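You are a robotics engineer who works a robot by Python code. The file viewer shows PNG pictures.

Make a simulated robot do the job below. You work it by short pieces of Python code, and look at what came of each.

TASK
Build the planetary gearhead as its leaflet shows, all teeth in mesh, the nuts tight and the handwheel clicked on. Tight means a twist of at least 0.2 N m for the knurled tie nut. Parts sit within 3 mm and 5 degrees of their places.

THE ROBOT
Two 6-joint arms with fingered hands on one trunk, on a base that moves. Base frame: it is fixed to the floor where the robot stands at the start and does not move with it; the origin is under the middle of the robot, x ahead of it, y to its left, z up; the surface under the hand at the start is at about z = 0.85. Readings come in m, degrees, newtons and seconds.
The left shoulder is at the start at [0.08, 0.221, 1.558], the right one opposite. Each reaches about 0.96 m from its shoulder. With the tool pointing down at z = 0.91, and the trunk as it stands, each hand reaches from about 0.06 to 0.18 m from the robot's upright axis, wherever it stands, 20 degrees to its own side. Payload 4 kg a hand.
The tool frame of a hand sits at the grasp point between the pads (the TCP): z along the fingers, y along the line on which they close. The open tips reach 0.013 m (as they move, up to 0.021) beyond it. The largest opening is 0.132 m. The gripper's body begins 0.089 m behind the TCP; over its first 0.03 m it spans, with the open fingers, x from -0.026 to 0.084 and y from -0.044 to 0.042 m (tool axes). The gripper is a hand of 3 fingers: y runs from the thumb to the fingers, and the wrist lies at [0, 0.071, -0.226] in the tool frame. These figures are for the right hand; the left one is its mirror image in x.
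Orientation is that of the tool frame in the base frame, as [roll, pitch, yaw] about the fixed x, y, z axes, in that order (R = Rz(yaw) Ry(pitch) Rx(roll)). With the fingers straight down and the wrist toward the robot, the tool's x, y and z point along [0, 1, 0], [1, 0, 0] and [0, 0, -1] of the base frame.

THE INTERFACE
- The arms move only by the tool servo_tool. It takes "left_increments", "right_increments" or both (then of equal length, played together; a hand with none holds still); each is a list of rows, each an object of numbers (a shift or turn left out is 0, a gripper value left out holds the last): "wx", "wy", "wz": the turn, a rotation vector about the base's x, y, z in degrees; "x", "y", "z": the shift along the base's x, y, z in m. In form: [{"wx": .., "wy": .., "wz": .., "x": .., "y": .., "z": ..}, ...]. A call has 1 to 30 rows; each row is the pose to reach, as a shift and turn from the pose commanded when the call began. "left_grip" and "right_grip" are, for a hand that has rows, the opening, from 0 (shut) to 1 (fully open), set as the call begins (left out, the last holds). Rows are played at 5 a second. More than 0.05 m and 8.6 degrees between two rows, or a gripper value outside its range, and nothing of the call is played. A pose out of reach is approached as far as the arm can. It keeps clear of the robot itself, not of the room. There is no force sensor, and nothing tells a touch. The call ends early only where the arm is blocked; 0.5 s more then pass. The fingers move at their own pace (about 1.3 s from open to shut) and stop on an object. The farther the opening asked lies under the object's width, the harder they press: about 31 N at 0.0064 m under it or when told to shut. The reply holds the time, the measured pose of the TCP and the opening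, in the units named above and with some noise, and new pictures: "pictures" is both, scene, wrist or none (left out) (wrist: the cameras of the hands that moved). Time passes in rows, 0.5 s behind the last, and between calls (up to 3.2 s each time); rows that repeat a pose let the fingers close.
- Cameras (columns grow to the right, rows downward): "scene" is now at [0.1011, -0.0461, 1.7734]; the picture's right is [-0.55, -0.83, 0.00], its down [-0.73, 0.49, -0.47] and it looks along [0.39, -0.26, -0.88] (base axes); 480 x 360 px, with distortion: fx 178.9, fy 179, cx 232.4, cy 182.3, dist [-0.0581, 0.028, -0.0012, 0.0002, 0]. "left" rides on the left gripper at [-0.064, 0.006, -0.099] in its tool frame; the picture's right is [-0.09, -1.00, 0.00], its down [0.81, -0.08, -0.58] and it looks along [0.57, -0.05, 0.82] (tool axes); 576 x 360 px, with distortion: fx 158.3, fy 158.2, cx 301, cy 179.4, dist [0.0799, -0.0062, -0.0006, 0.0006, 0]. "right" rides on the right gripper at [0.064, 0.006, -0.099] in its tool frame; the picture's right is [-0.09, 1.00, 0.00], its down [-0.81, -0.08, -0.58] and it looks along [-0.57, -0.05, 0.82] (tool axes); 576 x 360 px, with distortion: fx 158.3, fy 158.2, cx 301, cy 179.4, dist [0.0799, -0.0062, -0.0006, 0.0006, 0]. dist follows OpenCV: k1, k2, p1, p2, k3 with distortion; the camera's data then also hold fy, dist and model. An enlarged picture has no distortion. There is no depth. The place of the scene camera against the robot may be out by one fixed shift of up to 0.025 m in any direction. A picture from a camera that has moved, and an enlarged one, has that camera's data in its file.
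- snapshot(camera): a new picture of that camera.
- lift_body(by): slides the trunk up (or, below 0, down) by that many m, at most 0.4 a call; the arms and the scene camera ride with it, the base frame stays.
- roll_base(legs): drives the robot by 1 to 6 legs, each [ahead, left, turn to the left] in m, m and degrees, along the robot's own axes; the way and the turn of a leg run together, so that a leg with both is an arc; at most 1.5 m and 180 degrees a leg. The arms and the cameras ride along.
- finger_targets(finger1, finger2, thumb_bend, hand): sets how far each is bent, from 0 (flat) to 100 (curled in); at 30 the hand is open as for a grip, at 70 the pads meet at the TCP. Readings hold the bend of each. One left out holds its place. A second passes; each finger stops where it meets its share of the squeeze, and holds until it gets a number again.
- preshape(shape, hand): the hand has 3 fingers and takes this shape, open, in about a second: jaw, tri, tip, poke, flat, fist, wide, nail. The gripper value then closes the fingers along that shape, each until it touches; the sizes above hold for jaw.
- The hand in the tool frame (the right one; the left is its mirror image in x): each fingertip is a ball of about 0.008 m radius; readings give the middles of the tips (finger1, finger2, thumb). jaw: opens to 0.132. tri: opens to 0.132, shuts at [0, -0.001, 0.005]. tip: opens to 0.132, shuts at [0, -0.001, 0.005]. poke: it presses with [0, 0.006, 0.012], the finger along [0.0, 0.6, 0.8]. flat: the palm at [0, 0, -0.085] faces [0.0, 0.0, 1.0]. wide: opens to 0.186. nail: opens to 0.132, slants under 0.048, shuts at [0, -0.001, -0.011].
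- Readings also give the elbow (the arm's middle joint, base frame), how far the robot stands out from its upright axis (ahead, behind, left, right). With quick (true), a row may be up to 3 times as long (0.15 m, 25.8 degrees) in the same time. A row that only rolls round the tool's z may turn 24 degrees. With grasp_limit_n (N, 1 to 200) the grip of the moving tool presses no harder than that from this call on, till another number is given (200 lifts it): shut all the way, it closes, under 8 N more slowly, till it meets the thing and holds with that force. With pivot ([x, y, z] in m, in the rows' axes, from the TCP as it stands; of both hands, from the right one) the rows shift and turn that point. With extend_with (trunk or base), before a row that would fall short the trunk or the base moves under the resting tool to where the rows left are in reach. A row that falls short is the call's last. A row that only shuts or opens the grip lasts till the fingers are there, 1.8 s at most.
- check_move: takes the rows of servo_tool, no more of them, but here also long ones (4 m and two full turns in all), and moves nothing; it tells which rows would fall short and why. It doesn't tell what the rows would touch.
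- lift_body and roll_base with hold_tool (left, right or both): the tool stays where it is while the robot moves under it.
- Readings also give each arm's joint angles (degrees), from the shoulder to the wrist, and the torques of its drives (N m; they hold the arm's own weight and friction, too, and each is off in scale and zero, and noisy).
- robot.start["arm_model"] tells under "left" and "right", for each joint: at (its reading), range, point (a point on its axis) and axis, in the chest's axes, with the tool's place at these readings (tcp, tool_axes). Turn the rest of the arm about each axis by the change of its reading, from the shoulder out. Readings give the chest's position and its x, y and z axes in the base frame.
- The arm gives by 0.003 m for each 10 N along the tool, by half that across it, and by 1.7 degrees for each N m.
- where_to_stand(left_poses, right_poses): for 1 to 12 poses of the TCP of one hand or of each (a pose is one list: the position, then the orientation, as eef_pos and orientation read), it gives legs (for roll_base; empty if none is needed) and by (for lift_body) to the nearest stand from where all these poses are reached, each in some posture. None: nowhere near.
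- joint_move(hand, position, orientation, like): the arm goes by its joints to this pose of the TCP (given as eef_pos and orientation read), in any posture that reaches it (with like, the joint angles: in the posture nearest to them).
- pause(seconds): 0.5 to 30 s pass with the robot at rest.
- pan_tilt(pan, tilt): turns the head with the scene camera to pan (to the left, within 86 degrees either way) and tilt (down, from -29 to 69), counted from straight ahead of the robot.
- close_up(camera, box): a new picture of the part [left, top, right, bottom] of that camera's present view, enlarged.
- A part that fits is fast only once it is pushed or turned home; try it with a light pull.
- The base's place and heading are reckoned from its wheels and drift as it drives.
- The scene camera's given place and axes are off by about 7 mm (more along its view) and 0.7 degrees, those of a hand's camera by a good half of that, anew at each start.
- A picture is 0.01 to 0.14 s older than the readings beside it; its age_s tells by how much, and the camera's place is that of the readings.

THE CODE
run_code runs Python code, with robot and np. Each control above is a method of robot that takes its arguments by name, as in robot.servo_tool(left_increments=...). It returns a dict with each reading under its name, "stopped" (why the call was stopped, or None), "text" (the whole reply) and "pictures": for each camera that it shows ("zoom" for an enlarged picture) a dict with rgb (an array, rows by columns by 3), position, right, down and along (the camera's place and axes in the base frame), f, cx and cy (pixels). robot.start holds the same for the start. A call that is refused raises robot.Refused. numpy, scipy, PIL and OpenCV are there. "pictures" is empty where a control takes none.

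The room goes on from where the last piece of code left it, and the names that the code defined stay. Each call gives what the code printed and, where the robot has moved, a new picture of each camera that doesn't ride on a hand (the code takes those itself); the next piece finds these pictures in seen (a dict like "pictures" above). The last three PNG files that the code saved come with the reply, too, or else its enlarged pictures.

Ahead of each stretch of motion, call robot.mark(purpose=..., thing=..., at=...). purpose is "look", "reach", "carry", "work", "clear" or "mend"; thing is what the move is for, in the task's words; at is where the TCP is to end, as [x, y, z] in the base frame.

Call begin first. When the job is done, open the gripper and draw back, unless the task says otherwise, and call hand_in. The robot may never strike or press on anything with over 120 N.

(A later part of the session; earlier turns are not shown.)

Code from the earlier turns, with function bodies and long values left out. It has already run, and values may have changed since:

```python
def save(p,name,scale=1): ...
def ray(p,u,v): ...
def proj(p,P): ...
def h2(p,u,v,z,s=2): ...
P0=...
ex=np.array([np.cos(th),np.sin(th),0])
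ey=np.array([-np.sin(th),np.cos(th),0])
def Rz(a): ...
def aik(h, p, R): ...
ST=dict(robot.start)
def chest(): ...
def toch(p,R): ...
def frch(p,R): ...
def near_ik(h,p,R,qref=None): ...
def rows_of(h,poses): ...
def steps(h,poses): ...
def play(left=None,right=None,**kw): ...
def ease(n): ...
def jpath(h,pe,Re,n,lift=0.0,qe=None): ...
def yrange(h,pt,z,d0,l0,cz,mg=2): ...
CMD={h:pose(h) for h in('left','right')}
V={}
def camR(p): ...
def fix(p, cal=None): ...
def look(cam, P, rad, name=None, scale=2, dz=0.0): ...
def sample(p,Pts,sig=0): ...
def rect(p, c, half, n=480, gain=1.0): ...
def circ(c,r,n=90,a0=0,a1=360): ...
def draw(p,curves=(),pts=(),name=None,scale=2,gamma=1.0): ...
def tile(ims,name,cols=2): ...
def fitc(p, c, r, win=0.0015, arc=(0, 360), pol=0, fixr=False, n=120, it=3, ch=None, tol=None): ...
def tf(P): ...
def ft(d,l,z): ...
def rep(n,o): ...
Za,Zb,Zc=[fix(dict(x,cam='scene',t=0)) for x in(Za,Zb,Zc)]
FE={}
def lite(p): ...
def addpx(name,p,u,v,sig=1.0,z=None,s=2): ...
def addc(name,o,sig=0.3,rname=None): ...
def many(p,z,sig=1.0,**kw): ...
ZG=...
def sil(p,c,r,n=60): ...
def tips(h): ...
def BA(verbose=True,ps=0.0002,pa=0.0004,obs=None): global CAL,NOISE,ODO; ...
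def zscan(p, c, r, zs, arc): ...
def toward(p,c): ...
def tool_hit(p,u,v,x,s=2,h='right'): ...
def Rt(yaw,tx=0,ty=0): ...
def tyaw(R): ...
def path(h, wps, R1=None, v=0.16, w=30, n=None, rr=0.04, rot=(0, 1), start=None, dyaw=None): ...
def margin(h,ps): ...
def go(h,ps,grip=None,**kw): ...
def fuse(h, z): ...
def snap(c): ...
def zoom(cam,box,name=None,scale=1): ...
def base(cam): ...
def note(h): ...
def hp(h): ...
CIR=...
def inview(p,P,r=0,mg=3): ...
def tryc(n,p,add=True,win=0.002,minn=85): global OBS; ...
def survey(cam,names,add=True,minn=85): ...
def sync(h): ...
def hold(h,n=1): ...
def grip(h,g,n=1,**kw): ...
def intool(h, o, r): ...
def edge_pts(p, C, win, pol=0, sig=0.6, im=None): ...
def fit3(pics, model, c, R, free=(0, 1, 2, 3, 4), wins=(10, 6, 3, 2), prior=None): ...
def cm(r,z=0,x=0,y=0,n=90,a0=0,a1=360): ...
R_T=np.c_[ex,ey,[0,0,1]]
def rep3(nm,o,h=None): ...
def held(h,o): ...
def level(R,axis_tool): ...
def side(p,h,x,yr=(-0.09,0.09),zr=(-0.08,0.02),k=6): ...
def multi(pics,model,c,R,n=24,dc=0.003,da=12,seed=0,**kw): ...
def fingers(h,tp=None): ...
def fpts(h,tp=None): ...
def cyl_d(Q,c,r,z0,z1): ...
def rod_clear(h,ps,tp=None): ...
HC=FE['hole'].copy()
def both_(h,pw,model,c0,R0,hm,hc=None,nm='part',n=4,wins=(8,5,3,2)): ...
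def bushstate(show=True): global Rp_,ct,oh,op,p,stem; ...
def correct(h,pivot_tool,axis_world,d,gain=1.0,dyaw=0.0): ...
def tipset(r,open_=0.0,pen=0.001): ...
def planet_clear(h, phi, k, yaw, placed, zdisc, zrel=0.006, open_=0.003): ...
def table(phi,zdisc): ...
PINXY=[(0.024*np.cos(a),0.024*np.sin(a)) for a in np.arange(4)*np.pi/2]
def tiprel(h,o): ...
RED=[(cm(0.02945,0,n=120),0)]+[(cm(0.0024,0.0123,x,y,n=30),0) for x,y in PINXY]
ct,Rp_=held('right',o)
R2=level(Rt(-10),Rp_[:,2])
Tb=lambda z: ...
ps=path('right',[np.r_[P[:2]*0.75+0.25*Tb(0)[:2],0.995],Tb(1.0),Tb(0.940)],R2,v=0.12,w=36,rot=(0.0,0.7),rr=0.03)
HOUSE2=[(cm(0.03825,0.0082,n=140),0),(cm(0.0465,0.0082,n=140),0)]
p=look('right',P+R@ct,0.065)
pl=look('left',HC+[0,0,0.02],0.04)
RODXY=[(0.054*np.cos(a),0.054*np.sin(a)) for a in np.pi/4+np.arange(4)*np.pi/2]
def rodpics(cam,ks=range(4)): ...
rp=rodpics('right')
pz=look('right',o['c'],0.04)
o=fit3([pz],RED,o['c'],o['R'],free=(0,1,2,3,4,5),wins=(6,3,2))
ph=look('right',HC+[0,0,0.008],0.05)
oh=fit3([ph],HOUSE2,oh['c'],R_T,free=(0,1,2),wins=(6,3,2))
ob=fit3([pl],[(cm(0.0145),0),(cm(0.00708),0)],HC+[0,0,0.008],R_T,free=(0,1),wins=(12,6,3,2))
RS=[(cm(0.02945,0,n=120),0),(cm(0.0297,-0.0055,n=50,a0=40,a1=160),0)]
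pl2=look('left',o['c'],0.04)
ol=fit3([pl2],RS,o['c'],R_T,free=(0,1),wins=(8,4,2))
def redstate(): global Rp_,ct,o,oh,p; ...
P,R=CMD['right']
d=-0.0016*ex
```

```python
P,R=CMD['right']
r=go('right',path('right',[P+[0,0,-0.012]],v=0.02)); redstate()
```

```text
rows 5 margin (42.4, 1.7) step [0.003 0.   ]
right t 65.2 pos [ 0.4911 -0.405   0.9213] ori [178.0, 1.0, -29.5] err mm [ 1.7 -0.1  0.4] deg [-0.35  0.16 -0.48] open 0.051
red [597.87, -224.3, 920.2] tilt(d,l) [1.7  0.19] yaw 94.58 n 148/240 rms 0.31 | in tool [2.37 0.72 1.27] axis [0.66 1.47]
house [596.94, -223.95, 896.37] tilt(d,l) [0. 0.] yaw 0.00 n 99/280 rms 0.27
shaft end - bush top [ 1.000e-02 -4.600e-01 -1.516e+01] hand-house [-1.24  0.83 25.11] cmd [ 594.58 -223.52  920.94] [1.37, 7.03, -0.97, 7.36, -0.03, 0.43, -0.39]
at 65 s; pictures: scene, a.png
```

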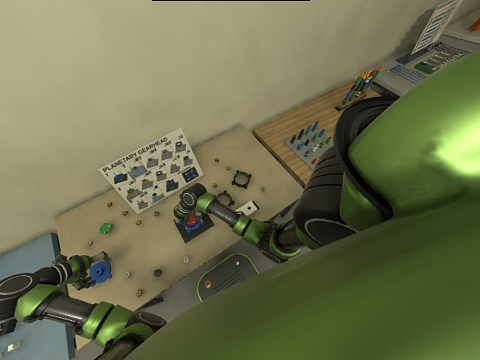

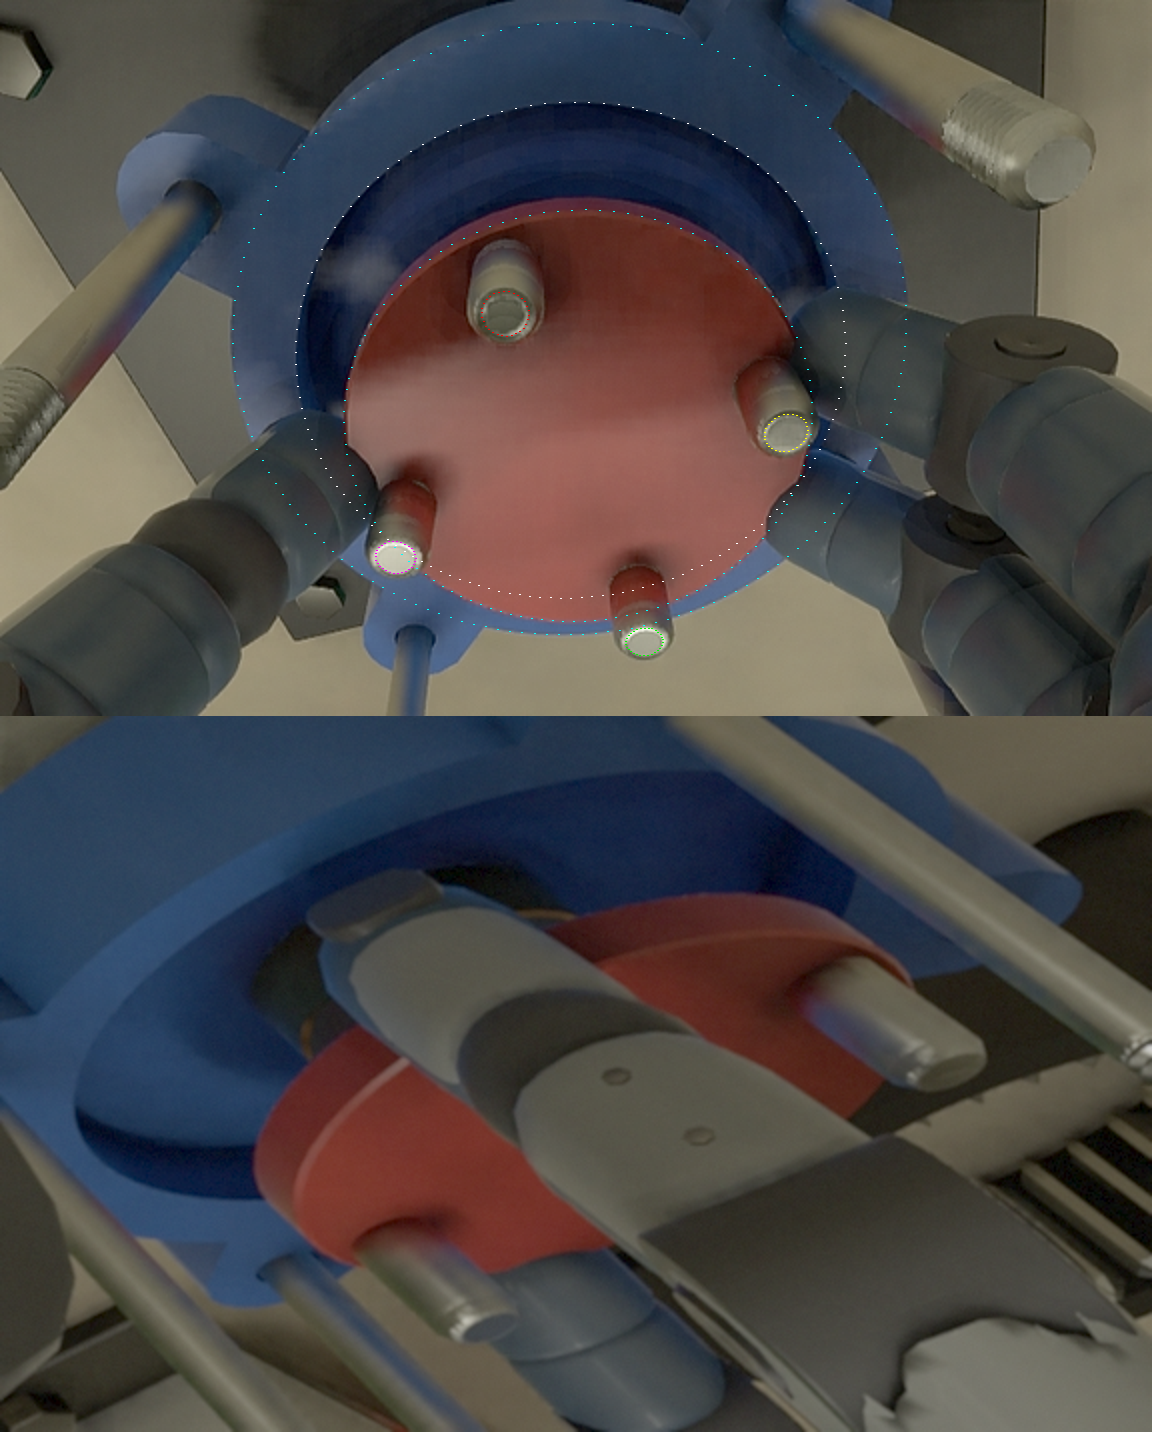

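```python
P,R=CMD['right']; P1=P+0.001*ex
robot.mark(purpose='clear',thing='red planet carrier',at=[float(P1[0]),float(P1[1]),0.985])
r=go('right',[(P1,R),(P1,R)]+path('right',[np.r_[P1[:2],0.985]],Rt(-8),v=0.08,start=(P1,R)),grip=0.50)
p=look('right',HC+[0,0,0.014],0.05); o=multi([p],RED,HC+[0,0,0.014],Rz(np.radians(4.5))@R_T,n=4,dc=0.001,da=1,free=(0,1,2,3,4,5),wins=(8,4,2)); rep3('red',o)
oh=fit3([p],HOUSE2,HC,R_T,free=(0,1,2),wins=(12,8,4,2)); rep3('house',oh); print(tf(o['c'])-tf(oh['c']))
draw(p,o['curves']+oh['curves'],name='a.png',gamma=0.8); save(base('right'),'b.png',2)
```

```text
rows 8 margin (35.2, 2.5) step [0.014 0.616]
right t 68.1 pos [ 0.4908 -0.4064  0.9842] ori [179.6, 0.3, -27.5] err mm [ 0.4 -1.2 -0.8] deg [-0.22  0.45 -0.5 ] open 0.0649
red [595.23, -223.88, 907.36] tilt(d,l) [ 0.7  -0.02] yaw 5.30 n 171/240 rms 0.34
house [596.72, -224.61, 897.21] tilt(d,l) [0. 0.] yaw 0.00 n 141/280 rms 0.41
[-1.49  0.73 10.15]
at 68 s; pictures: scene, a.png, b.png
```

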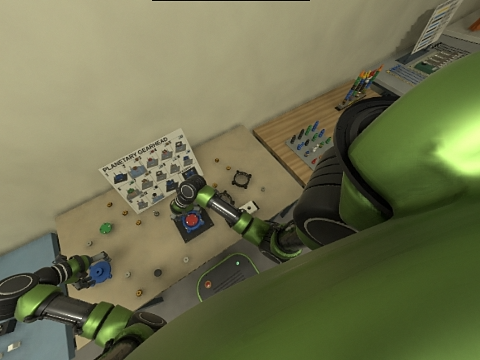

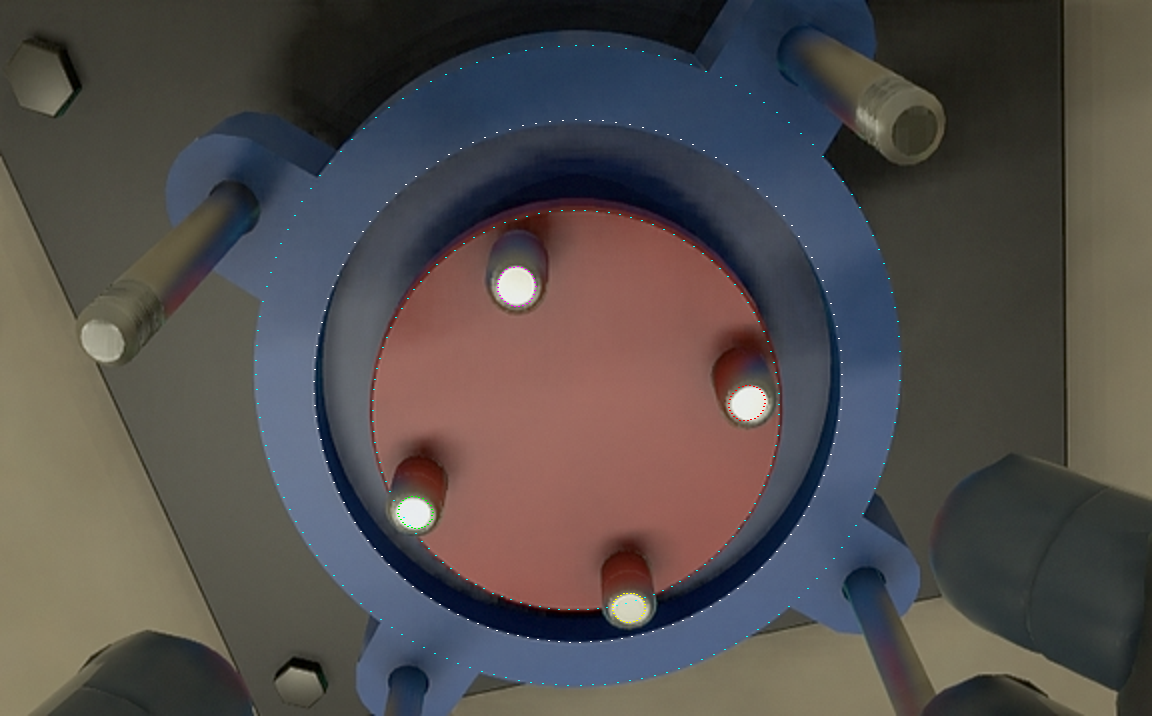

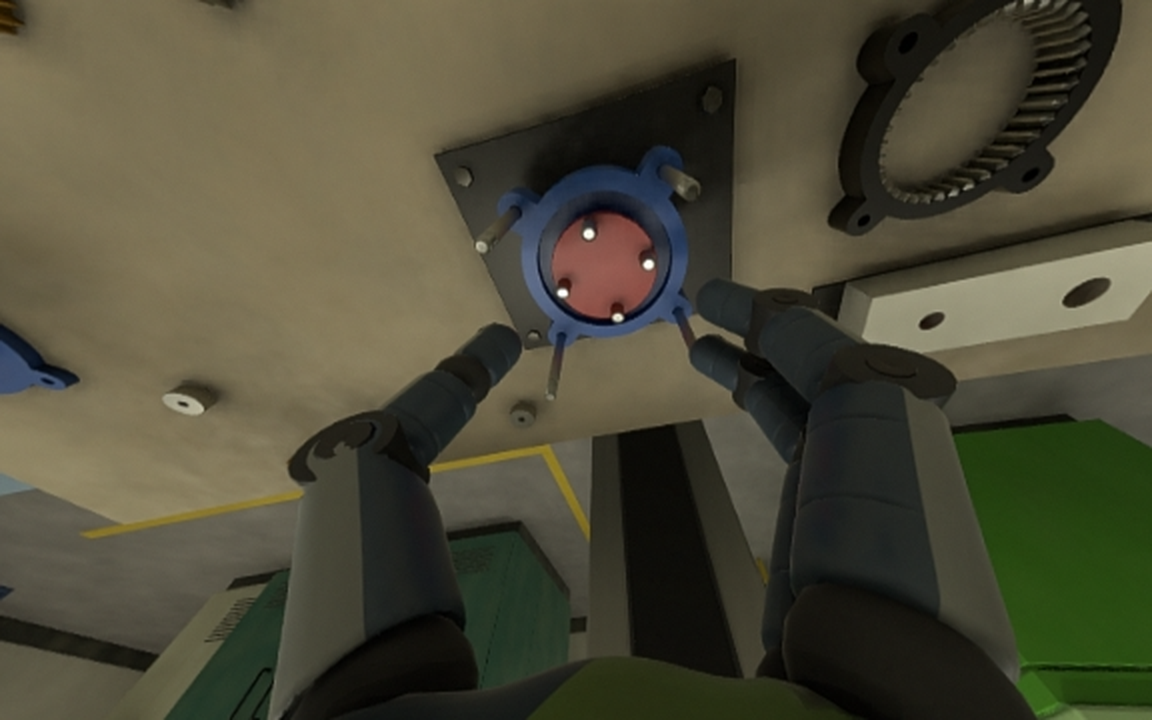

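```python
for n in ZG['rp']+['red']: CIR.pop(n,None)
Rc=Rz(np.radians(5.3))@R_T
for k in range(4): FE['q%d'%k]=HC+Rc@np.array([*PINXY[k],0.0262])
ZG['q']=['q%d'%k for k in range(4)]
FE['disc1']=HC+[0,0,0.014]; FE['out']=FE['rim'].copy(); ZG['rim']=['rim','out']
ims=[]
def fitz(cam,n,r,pol=0,win=0.002,arc=(0,360),add=None,sig=0.3,pad=0.003,**kw):
    q=look(cam,FE[n],r+pad); f=fitc(q,FE[n],r,pol=pol,win=win,arc=arc,**kw); rep(cam+' '+n,f)
    if f: ims.append(draw(q,[circ(f['c'],f['r'])],scale=1,gamma=0.8).resize((384,239)))
    return f
F={}
for n in ZG['q']: F['right',n]=fitz('right',n,0.0024,-1,0.0025)
for n in ['tFL','tFR','tNL']: F['right',n]=fitz('right',n,0.002,0,0.002)
F['right','rim']=fitz('right','rim',0.0383,0,0.002); F['right','out']=fitz('right','out',0.0465,0,0.002,arc=(70,290)); F['right','disc1']=fitz('right','disc1',0.029,-1,0.002,ch=[0,1,0])
for n in ['tFL','tNL']: F['left',n]=fitz('left',n,0.002,0,0.002)
tile(ims,'a.png',3)
sc=look('scene',HC,0.05,'b.png'); look('left',HC+[0,0,0.02],0.04,'c.png')
```

```text
right q0 ([620.27, -222.06, 923.19], 'r 2.31', 120, 'rms 0.032')
right q1 ([594.43, -200.51, 923.19], 'r 2.33', 117, 'rms 0.040')
right q2 ([572.93, -226.41, 923.19], 'r 2.35', 92, 'rms 0.040')
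right q3 ([598.76, -247.93, 923.19], 'r 2.31', 97, 'rms 0.031')
right tFL ([634.21, -186.18, 963.22], 'r 1.98', 111, 'rms 0.024')
right tFR ([634.47, -262.51, 963.23], 'r 2.94', 85, 'rms 0.023')
right tNL ([561.18, -187.1, 963.23], 'r 2.04', 47, 'rms 0.054')
right rim ([596.55, -224.5, 905.18], 'r 38.12', 112, 'rms 0.037')
right out ([596.66, -224.46, 905.18], 'r 46.77', 94, 'rms 0.055')
right disc1 ([596.47, -224.22, 910.99], 'r 28.83', 95, 'rms 0.045')
left tFL ([635.4, -187.11, 963.22], 'r 1.84', 73, 'rms 0.060')
left tNL ([559.13, -186.45, 963.23], 'r 1.91', 94, 'rms 0.094')
at 68 s; pictures: a.png, b.png, c.png
```

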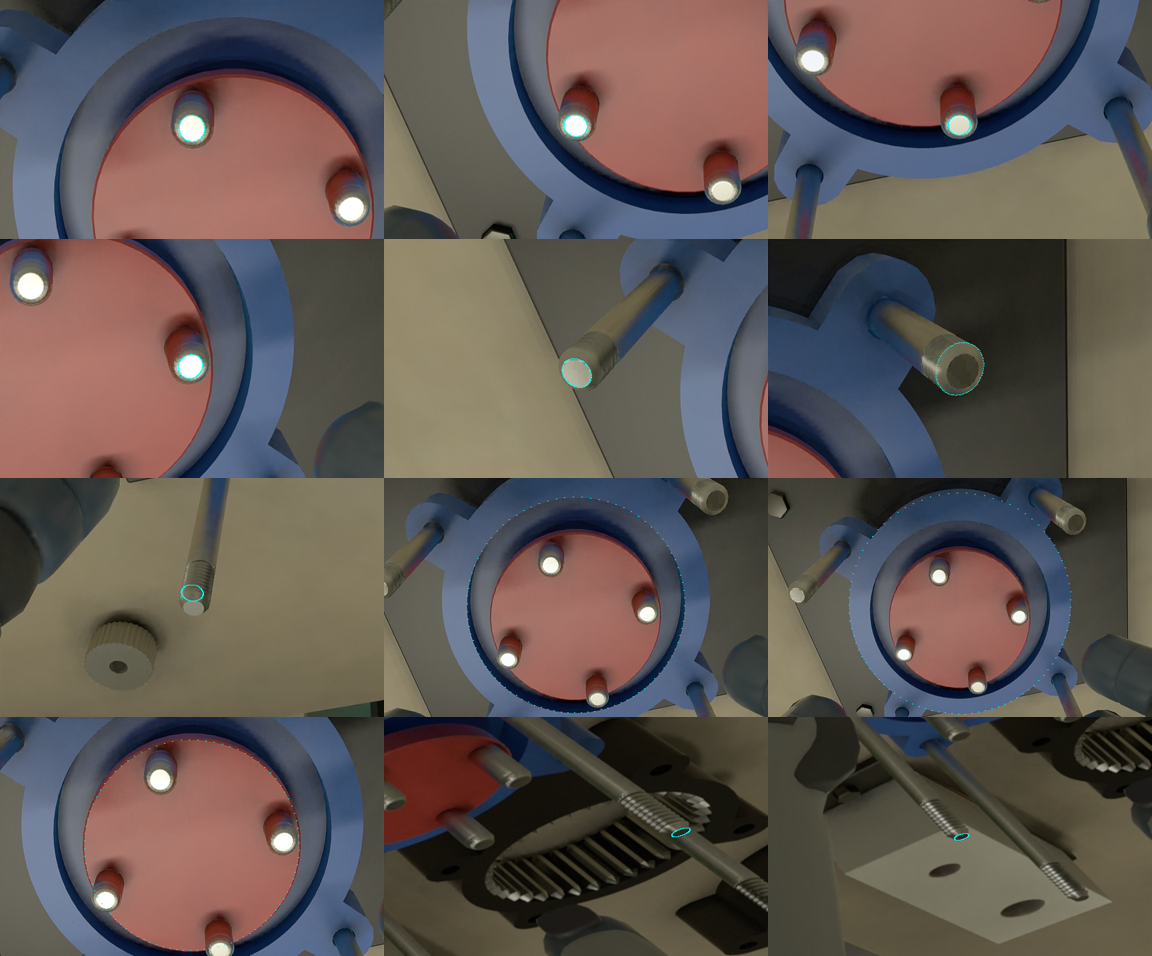

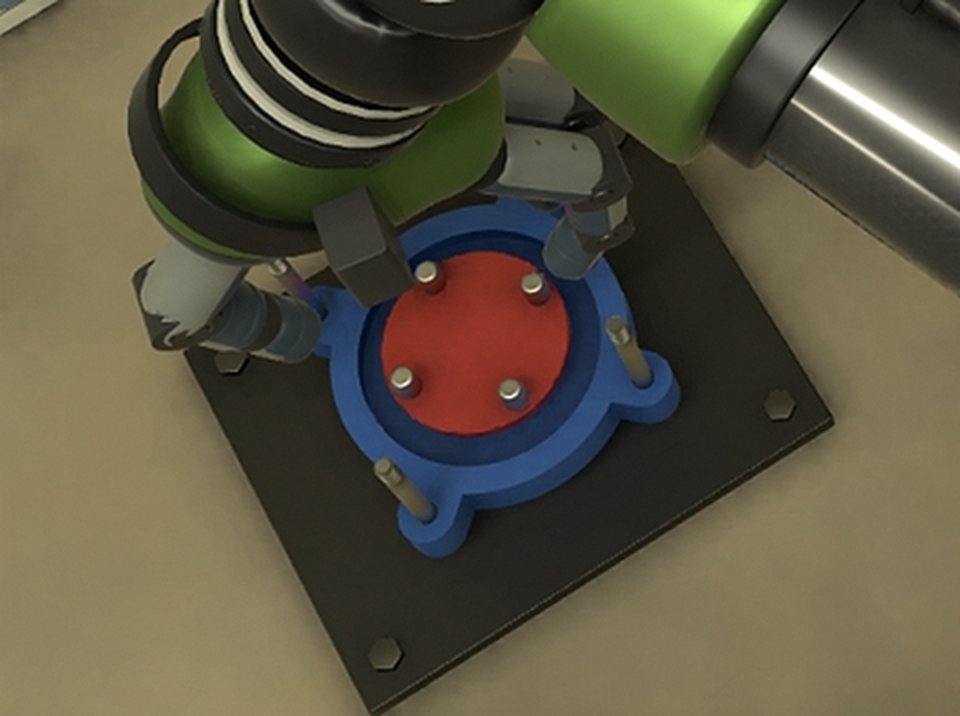

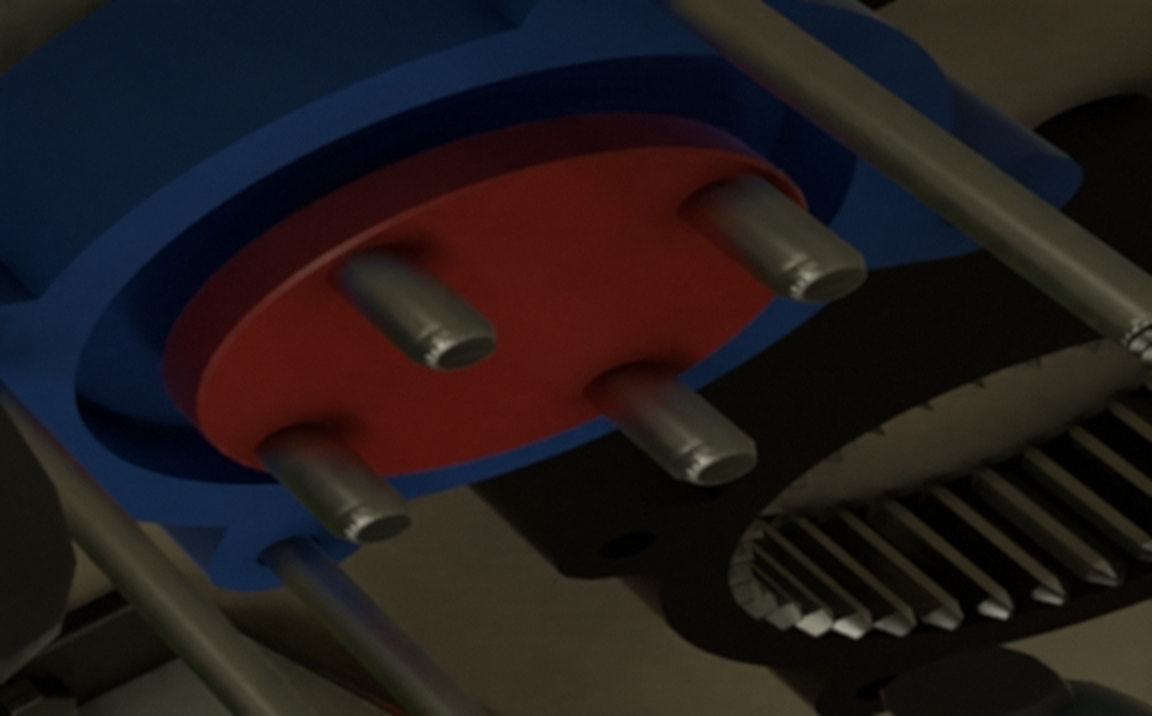

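```python
r1c=np.mean([FE[n] for n in ZG['r1']],0); print(tf(r1c))
RINGH=[(cm(0.0034,0,x,y,n=30),1) for x,y in RODXY]
RING=RINGH+[(cm(0.0385,0,n=144),0)]
pr1=look('right',r1c,0.06); o1=fit3([pr1],RING,r1c,Rz(np.radians(1.1))@R_T,free=(0,1,2,5),wins=(8,4,2)); rep3('ring1',o1)
def polar(p,c,R,z,r0,r1,nr=60,na=1080):
    a=np.radians(np.arange(na)*360/na); r=np.linspace(r1,r0,nr)
    M=np.stack([r[:,None]*np.cos(a),r[:,None]*np.sin(a),np.zeros((nr,na))+z],-1); return np.nan_to_num(sample(p,c+M@R.T))
def strip(I,step=10):
    I=(255*(I/255)**0.6).astype('uint8').copy(); I[:6,::int(step*I.shape[1]/360)]=[0,255,255]; I[-6:,::int(step*I.shape[1]/360)]=[0,255,255]; return I
ps1=look('scene',r1c,0.06); os1=fit3([ps1],RING,r1c,o1['R'],free=(0,1,5),wins=(6,3,2)); rep3('ring1 scene',os1)
q=fix(V['s1_ring1']); os0=fit3([q],RING,r1c,o1['R'],free=(0,1,5),wins=(6,3,2)); rep3('ring1 scene',os0)
tile([strip(polar(pr1,o1['c'],o1['R'],z,0.031,0.041,100)) for z in(0,-0.002)]+[strip(polar(q,os0['c'],os0['R'],-0.001,0.031,0.041,100))],'a.png',1)
draw(pr1,o1['curves'],name='b.png',gamma=0.6)
GP={}
ims=[]
for k in ['g%d'%i for i in range(1,9)]:
    c=P0[k].copy(); c=Rz(ODO[2]).T@(c-[ODO[0],ODO[1],0]); c[2]=0.8645; q=look('scene',c,0.02); GP[k]=(q,c); ims.append(rect(q,c,0.022,280,1.3))
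tile(ims,'c.png',4)
```

```text
[ 613.52 -418.23  872.07]
ring1 [611.54, -418.45, 870.27] tilt(d,l) [0. 0.] yaw 1.06 n 213/264 rms 0.21
ring1 scene [613.08, -417.64, 872.07] tilt(d,l) [0. 0.] yaw 1.36 n 132/264 rms 0.35
ring1 scene [613.66, -417.86, 872.07] tilt(d,l) [0. 0.] yaw 1.11 n 240/264 rms 0.22
at 68 s; pictures: a.png, b.png, c.png
```

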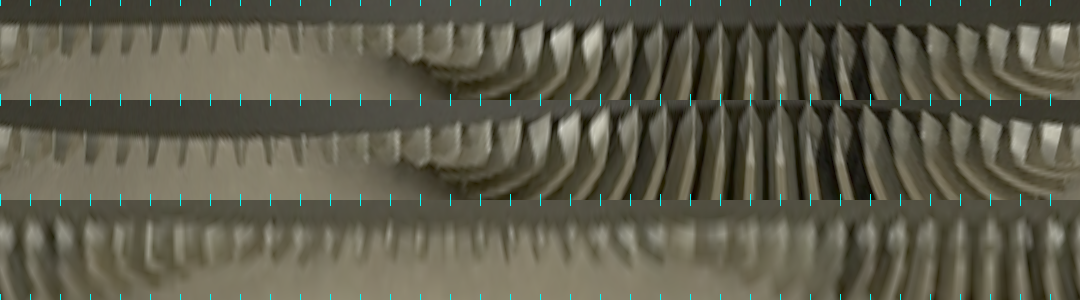

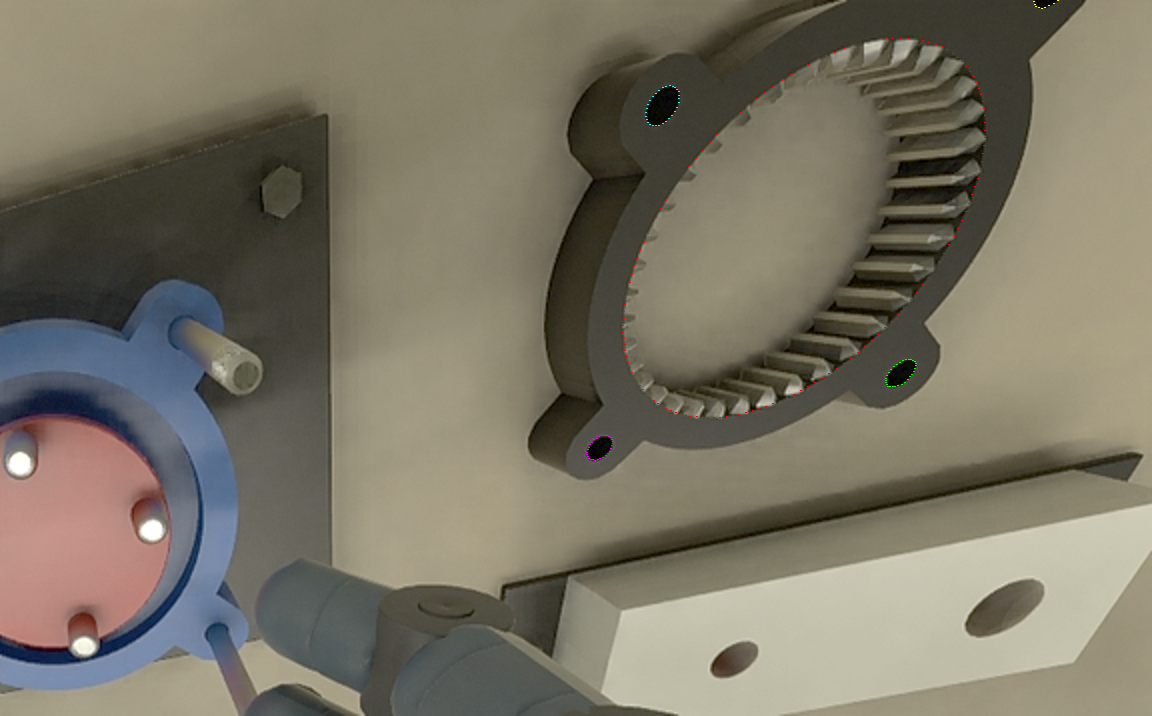

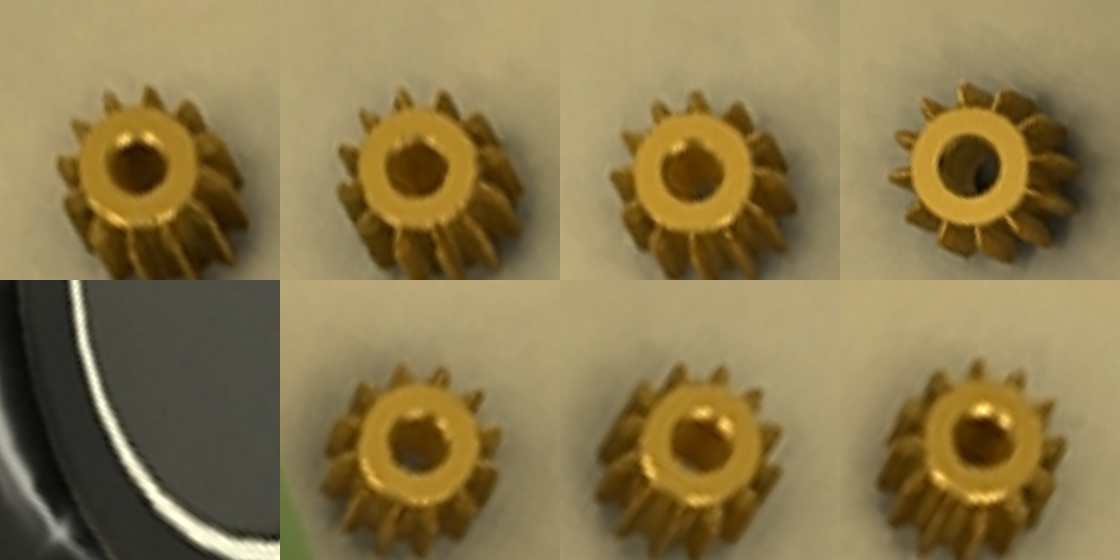

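```python
def planet_clear(h,phi,k,yaw,placed,zdisc,zrel=0.006,open_=0.004):
    R=Rt(yaw); out=[9,9,9]
    pins=[HC+0.024*(np.cos(np.radians(phi+90*j))*ex+np.sin(np.radians(phi+90*j))*ey) for j in range(4)]
    for op_ in (0,open_):
        tp,yc=tipset(0.014,op_,0.002); F,rr=fpts(h,tp)
        for dz in (0,0.01,0.025,0.04):
            T=np.r_[pins[k][:2],zdisc+zrel+0.0140+dz]-R@np.array([0,yc,0]); Q=T+F@R.T
            out[0]=min(out[0],min((cyl_d(Q,FE[n],0.003,0.9,0.9635)-rr).min() for n in ZG['t']))
            if dz: continue
            for j in range(4):
                if j==k: continue
                if j in placed: out[2]=min(out[2],(cyl_d(Q,pins[j],0.014,0.9,zdisc+0.0112)-rr).min(),(cyl_d(Q,pins[j],0.0098,0.9,zdisc+0.014)-rr).min())
                else: out[1]=min(out[1],(cyl_d(Q,pins[j],0.004,0.9,zdisc+0.012)-rr).min())
    return np.minimum(np.array(out)*1e3,99).round(1)
def jm(h,P,R,cz=None):
    c,A=chest(); c=c.copy()
    if cz: c[2]=cz
    o=[a for a in aik(h,A@(P-c),A@R) if a[0][5]<0]
    return (round(float(o[0][1])),round(float(o[0][0][6]))) if o else None
phi=5.3
def pinpos(k,phi): return HC+0.024*(np.cos(np.radians(phi+90*k))*ex+np.sin(np.radians(phi+90*k))*ey)
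for k,pl,h,ys in[(0,[],'right',range(-56,-30,4)),(1,[0],'right',range(-52,-20,4)),(2,[0,1],'right',range(28,62,4)),(3,[0,1,2],'right',range(-8,20,4)),(2,[0],'left',range(126,150,4)),(2,[0,1],'right',range(-100,-68,6))]:
    print('pin',k,'placed',pl,h)
    for y in ys: print('   ',y,planet_clear(h,phi,k,y,pl,0.911),[jm(h,np.r_[pinpos(k,phi)[:2],z],Rt(y),cz) for cz in(1.558,1.50) for z in(0.93,0.985)])
```

```text
pin 0 placed [] right
    -56 [ 9.6  0.9 99. ] [(-1, 173), (-2, 174), (-2, 174), (-3, 175)]
    -52 [ 7.2  1.9 99. ] [(5, 167), (3, 169), (3, 169), (2, 170)]
    -48 [ 4.7  3.1 99. ] [(11, 161), (9, 163), (9, 163), (7, 165)]
    -44 [ 2.1  4.4 99. ] [(17, 155), (14, 158), (14, 158), (11, 161)]
    -40 [-0.5  5.8 99. ] [(22, 150), (19, 153), (19, 153), (16, 156)]
    -36 [-3.1  4.6 99. ] [(27, 145), (24, 148), (23, 149), (20, 152)]
    -32 [-5.8  3.3 99. ] [(32, 140), (28, 144), (28, 144), (24, 148)]
pin 1 placed [0] right
    -52 [0.5 1.9 9.9] [(-2, 174), (-3, 175), (-3, 175), (-3, 175)]
    -48 [3.4 3.1 8.6] [(4, 168), (3, 169), (3, 169), (2, 170)]
    -44 [6.2 4.4 7.3] [(10, 162), (8, 164), (8, 164), (6, 166)]
    -40 [9.  5.8 5.9] [(16, 156), (13, 159), (13, 159), (11, 161)]
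    -36 [11.6  4.6  4.6] [(22, 150), (18, 154), (18, 154), (15, 157)]
    -32 [14.2  3.3  3.3] [(27, 145), (23, 149), (23, 149), (20, 152)]
    -28 [16.7  2.1  2.1] [(32, 140), (28, 144), (28, 144), (24, 148)]
    -24 [17.4  1.   0.9] [(37, 135), (32, 140), (32, 140), (28, 144)]
pin 2 placed [0, 1] right
    28 [-6.7 -0.1 10.8] [(20, 86), (13, 92), (12, 93), (6, 99)]
    32 [-3.8  0.5  9.5] [(17, 83), (10, 89), (10, 90), (3, 96)]
    36 [-0.8  1.4  8.2] [(15, 80), (8, 86), (8, 87), (1, 93)]
    40 [2.1 2.5 7.1] [(13, 77), (6, 83), (5, 84), (-2, 90)]
    44 [5.  3.7 6. ] [(10, 74), (3, 80), (3, 80), (-4, 87)]
    48 [7.8 5.1 5.2] [(8, 71), (1, 77), (1, 77), (-6, 84)]
    52 [10.5  5.3  4.4] [(6, 68), (-1, 74), (-2, 74), (-8, 81)]
    56 [13.2  3.9  3.7] [(4, 64), (-3, 71), (-4, 71), (-11, 78)]
    60 [15.7  2.7  2.7] [(2, 61), (-5, 67), (-6, 68), (-13, 74)]
pin 3 placed [0, 1, 2] right
    -8 [14.3 99.  -0.7] [(40, 112), (33, 117), (32, 118), (25, 123)]
    -4 [13.7 99.   0.4] [(38, 108), (30, 114), (30, 114), (22, 120)]
    0 [12.5 99.   1.7] [(35, 105), (28, 111), (27, 111), (20, 117)]
    4 [11.2 99.   3.1] [(32, 102), (25, 107), (25, 108), (18, 113)]
    8 [ 9.8 99.   2.6] [(30, 98), (23, 104), (22, 104), (15, 110)]
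    12 [ 8.2 99.   1.2] [(27, 95), (20, 101), (20, 101), (13, 107)]
    16 [ 6.4 99.   0. ] [(25, 92), (18, 98), (17, 98), (10, 104)]
pin 2 placed [0] left
    126 [8.6 1.4 3.1] [(8, 70), (1, 76), (0, 76), (-6, 83)]
    130 [6.1 2.5 3.3] [(10, 73), (3, 79), (3, 79), (-4, 86)]
    134 [3.6 3.7 3.7] [(12, 76), (5, 82), (5, 82), (-2, 89)]
    138 [1.  5.1 4.3] [(15, 79), (8, 85), (7, 86), (1, 92)]
    142 [-1.6  5.3  5. ] [(17, 82), (10, 88), (10, 89), (3, 95)]
    146 [-4.3  3.9  5.9] [(19, 85), (12, 91), (12, 92), (5, 98)]
pin 2 placed [0, 1] right
    -100 [13.9  6.6  4.7] [(47, -123), (38, -128), (37, -128), (29, -133)]
    -94 [14.3  8.9  3.8] [(43, -129), (37, -134), (36, -134), (28, -139)]
    -88 [12.5 11.3  3.4] [(36, -136), (31, -141), (31, -141), (27, -145)]
    -82 [10.4 13.7  2.6] [(28, -144), (24, -148), (24, -148), (21, -151)]
    -76 [ 7.9 15.9  0.6] [(20, -152), (17, -155), (17, -155), (14, -158)]
    -70 [ 5.1 17.9 -1. ] [(11, -161), (9, -163), (9, -163), (7, -165)]
at 68 s; pictures: none, as the robot has not moved
```

```python
GEAR=[(cm(0.0093,n=72),0),(cm(0.0047,n=48),0)]
def gold(I): return (I[...,0]-I[...,2])/(I[...,0]+I[...,2]+8)
def phase(p,c,R=None,half=60,rs=(0.0122,0.0128,0.0134),z=-0.0028,n=12,fn=gold):
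    # angle (table axes, mod 30) of a tooth, from the teeth on the side away from the camera
    R=R_T if R is None else R; v=R.T@(c-p['position']); a0=np.degrees(np.arctan2(v[1],v[0])); a=a0+np.linspace(-half,half,241); ar=np.radians(a)
    g=np.mean([fn(sample(p,c+np.c_[r*np.cos(ar),r*np.sin(ar),0*ar+z]@R.T)) for r in rs],0); w=np.hanning(len(a)+40)[20:-20]
    g=np.nan_to_num(g-np.polyval(np.polyfit(a[np.isfinite(g)],g[np.isfinite(g)],2),a)); F=(w*g*np.exp(1j*n*ar)).sum()/w.sum()
    return float((np.degrees(np.angle(F))/n+np.degrees(np.arctan2(R[:,0]@ey,R[:,0]@ex)))%(360/n)),float(abs(F))
def teeth(c,R,ph,z=-0.003):
    a=np.radians(ph+30*np.arange(12)); return np.concatenate([c+np.c_[r*np.cos(a),r*np.sin(a),0*a+zz]@R.T for r,zz in zip(np.linspace(0.0095,0.014,7),np.linspace(0,z,7))])
ims=[]; GE={}
for k in GP:
    q,c=GP[k]
    if k=='g5': q=fix(Zc); c=h2(q,242,395,0.8645)
    else: c=c-0.004*ex
    f=fitc(q,c,0.0093,pol=0,win=0.003,fixr=True); ph=phase(q,f['c']); GE[k]=(f['c'].copy(),ph[0]); rep(k,f); print('   phase',np.round(ph,2))
    im=draw(q,[circ(f['c'],f['r'],30),teeth(f['c'],R_T,ph[0])],scale=6); u,v=proj(q,f['c'])[0]*6; ims.append(im.crop((u-150,v-150,u+150,v+150)))
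tile(ims,'a.png',4)
GE['g5']=(Rz(ODO[2]).T@(GE['g5'][0]-[ODO[0],ODO[1],0]),GE['g5'][1])
```

```text
g1 ([941.93, 121.14, 864.5], 'r 9.30', 101, 'rms 0.203')
   phase [23.45  0.09]
g2 ([846.85, 62.88, 864.5], 'r 9.30', 103, 'rms 0.215')
   phase [13.57  0.1 ]
g3 ([755.97, 19.92, 864.5], 'r 9.30', 109, 'rms 0.164')
   phase [28.69  0.1 ]
g4 ([447.55, 130.39, 864.5], 'r 9.30', 120, 'rms 0.120')
   phase [7.  0.1]
g5 ([745.47, -262.29, 864.5], 'r 9.30', 87, 'rms 0.319')
   phase [3.45 0.06]
g6 ([723.89, -429.29, 864.5], 'r 9.30', 110, 'rms 0.198')
   phase [11.12  0.08]
g7 ([780.05, -558.3, 864.5], 'r 9.30', 94, 'rms 0.259')
   phase [12.82  0.09]
g8 ([867.1, -530.8, 864.5], 'r 9.30', 92, 'rms 0.243')
   phase [1.04 0.08]
at 68 s; pictures: a.png
```

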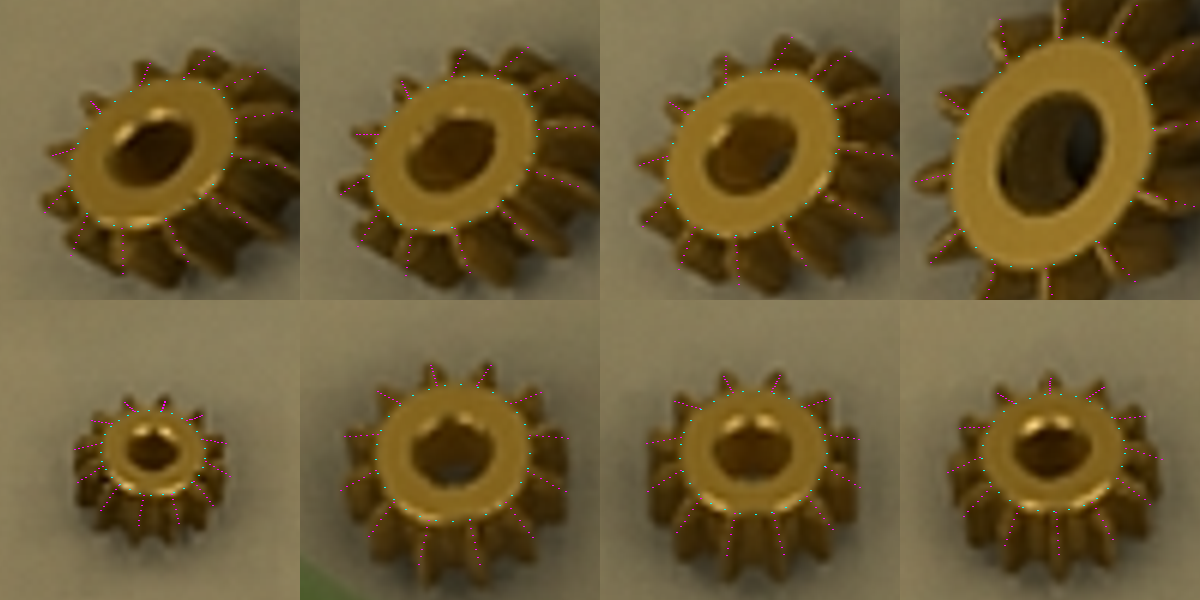

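```python
def gear_fit(h,c,R=None,free=(0,1,2),rad=0.022,wins=(14,8,4,2),n=1):
    q=look(h,c,rad); o=multi([q],GEAR,c,R_T if R is None else R,n=n,dc=0.001,da=3 if len(free)>3 else 0,free=free,wins=wins); o['ph'],o['amp']=phase(q,o['c'],o['R']); o['p']=q; return o
def gear_draw(o,scale=2,extra=()): 
    return draw(o['p'],o['curves']+[teeth(o['c'],o['R'],o['ph']-np.degrees(np.arctan2(o['R'][:,0]@ey,o['R'][:,0]@ex)))]+list(extra),scale=scale,gamma=0.8)
sync('right'); P,R=CMD['right']; g=GE['g5'][0]; R2=Rt(-48,-1.5); T=np.r_[g[:2],0.897]
ps=path('right',[np.r_[P[:2]*0.25+0.75*T[:2],0.985],T],R2,v=0.14,w=36,rot=(0,0.8),rr=0.04); print(rod_clear('right',ps))
robot.mark(purpose='reach',thing='planet gear',at=[float(g[0]),float(g[1]),0.865])
r=go('right',ps,grip=0.31); print(ST['right_fingertips'])
q=look('right',g,0.022); f1=fitc(q,g,0.0093,win=0.003); f2=fitc(q,f1['c'],0.0047,win=0.001); rep('hub',f1); rep('bore',f2)
o=gear_fit('right',f1['c']); rep3('g5',o,'right'); print(o['ph'])
gear_draw(o,extra=[circ(o['c']-[0,0,0.011],0.014),circ(o['c']-[0,0,0.003],0.014)]).save('a.png'); save(base('right'),'b.png',2)
```

```text
9.6
rows 10 margin (24.3, 6.3) step [0.027 6.591]
right t 70.5 pos [ 0.6202 -0.4891  0.8996] ori [178.5, -0.3, -66.6] err mm [-0.4 -0.1  2.6] deg [-0.28 -0.12  0.4 ] open 0.0407
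[[0.0125, 0.0282, 0.0051], [-0.0117, 0.0281, 0.005], [0.0003, -0.0304, 0.0043]]
hub ([746.3, -258.05, 864.5], 'r 9.19', 120, 'rms 0.022')
bore ([746.31, -258.05, 864.5], 'r 5.06', 120, 'rms 0.019')
g5 [745.83, -257.48, 862.91] tilt(d,l) [0. 0.] yaw 0.00 n 72/120 rms 0.19 | in tool [-2.63 -3.   36.61] axis [0.32 1.44]
1.8891144608469572
at 70 s; pictures: scene, a.png, b.png
```

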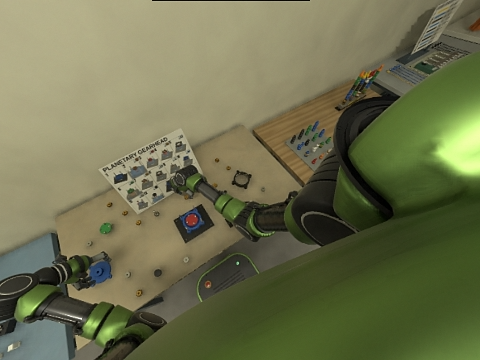

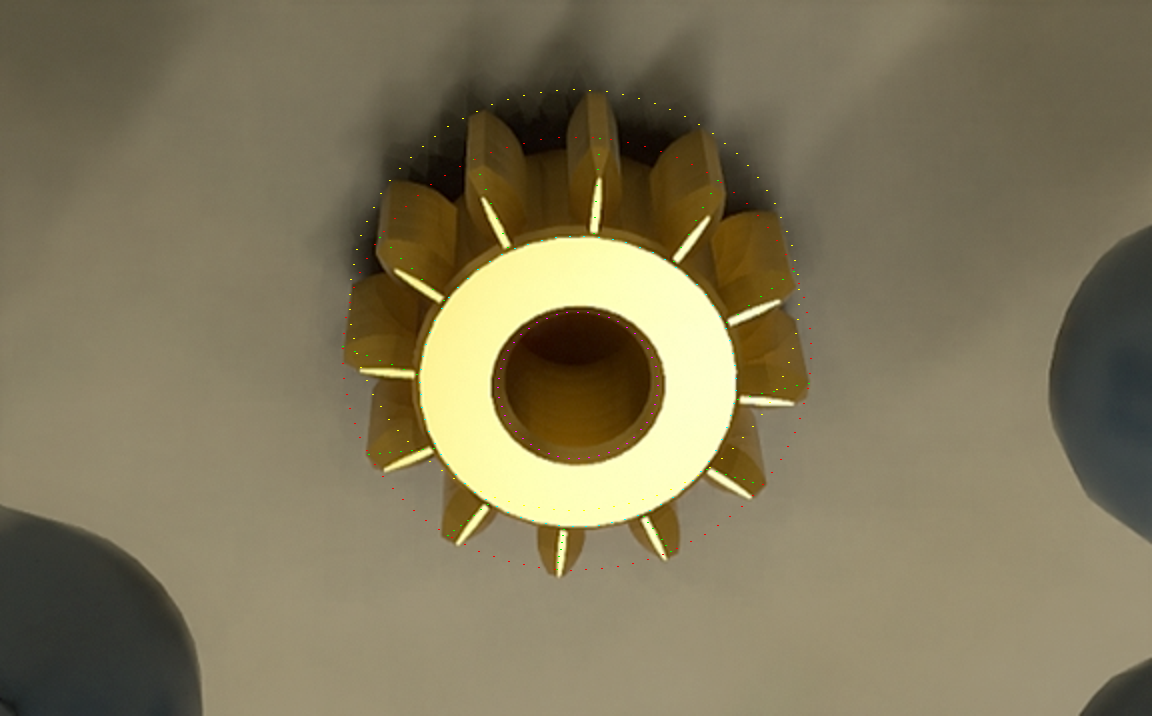

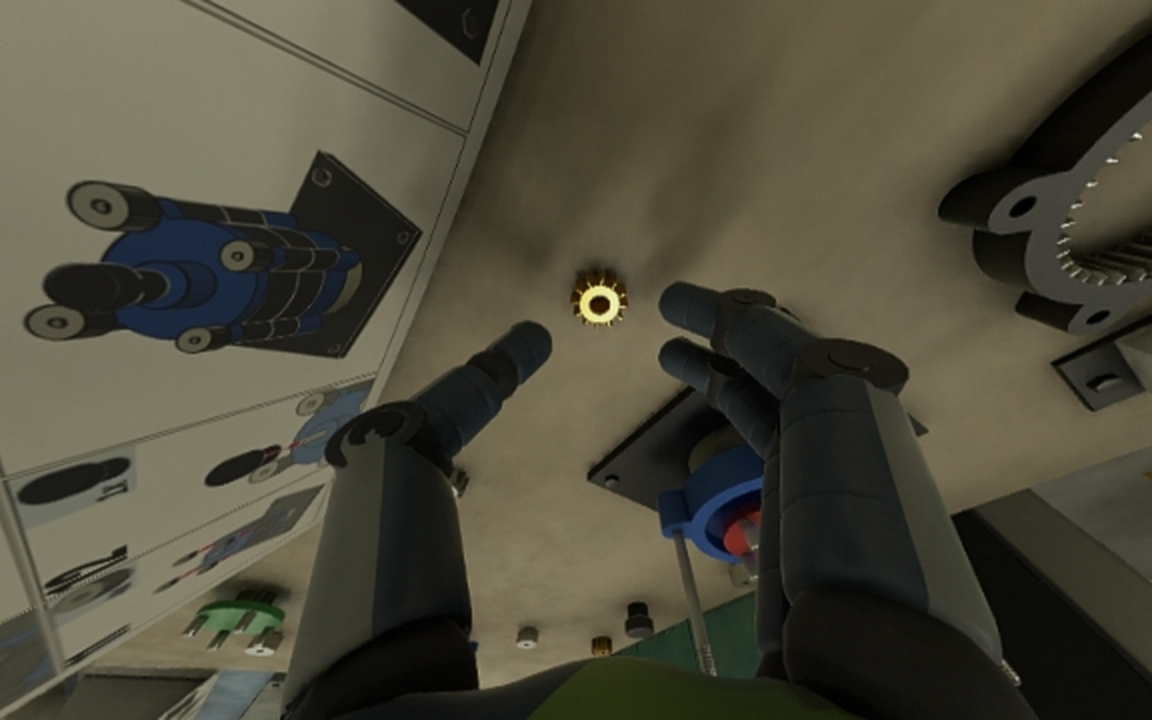

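```python
GEAR=[(cm(0.0092,n=72),0),(cm(0.00506,n=48),0)]
o=gear_fit('right',f1['c']); rep3('g5',o,'right'); q=o['p']; c=o['c']
def rz_hit(q,u,v,c,r):
    o_,d=ray(q,(u+.5)/2-.5,(v+.5)/2-.5); w=(o_-c)[:2]; A=d[:2]@d[:2]; B=2*w@d[:2]; C=w@w-r*r; t=(-B-np.sqrt(max(B*B-4*A*C,0)))/(2*A); return round((o_[2]+t*d[2]-c[2])*1e3,1)
q0=fix(f1['p'])
print('hub bottom',rz_hit(q0,560,149,c,0.0095),'ridge end r',np.linalg.norm((h2(q0,599,178,c[2])-c)[:2]),np.linalg.norm((h2(q0,560,576,c[2])-c)[:2]),np.linalg.norm((h2(q0,794,403,c[2])-c)[:2]))
for r_ in(0.0133,0.0136,0.014): print(r_,'tip land',rz_hit(q0,599,158,c,r_),rz_hit(q0,597,94,c,r_),'side tip r',np.linalg.norm((h2(q0,807,387,c[2]-0.0025)-c)[:2]))
# table height from ring 1 and base plate
got=survey('right',['r1a','r1b','r1c','r1d','n2','n3'],add=False)
for n,f in got.items(): print(n,tf(f['c'])-tf(FE[n]),f['r'])
qq=look('right',FE['r1d'],0.03); f=fitc(qq,FE['r1d'],0.0034,pol=1); a=toward(qq,f['c']); print(a,zscan(qq,f['c'],0.009,np.arange(0.84,0.88,0.0001),(a-10,a+10)))
draw(qq,[circ(f['c'],0.009),circ(f['c']-[0,0,0.021],0.009)],name='a.png',gamma=0.6)
```

```text
g5 [746.28, -258.03, 864.43] tilt(d,l) [0. 0.] yaw 0.00 n 120/120 rms 0.17 | in tool [-1.92 -2.92 35.1 ] axis [0.32 1.44]
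hub bottom -17.9 ridge end r 0.014404020989424105 0.010732303654426041 0.014262288920511351
0.0133 tip land -6.4 -17.8 side tip r 0.01527790459565626
0.0136 tip land -5.6 -16.9 side tip r 0.01527790459565626
0.014 tip land -4.4 -15.6 side tip r 0.01527790459565626
right found ['r1c', 'r1d', 'n2']
r1c [0.47 2.02 0.  ] 0.0033892132743722405
r1d [-0.1  1.8  0. ] 0.003407903033618938
n2 [ 1.13 -0.29  0.  ] 0.012113346412362808
27.275588856091613 [(852.2, 58.0), (872.2, 74.0), (877.0, 88.5)]
at 70 s; pictures: a.png
```

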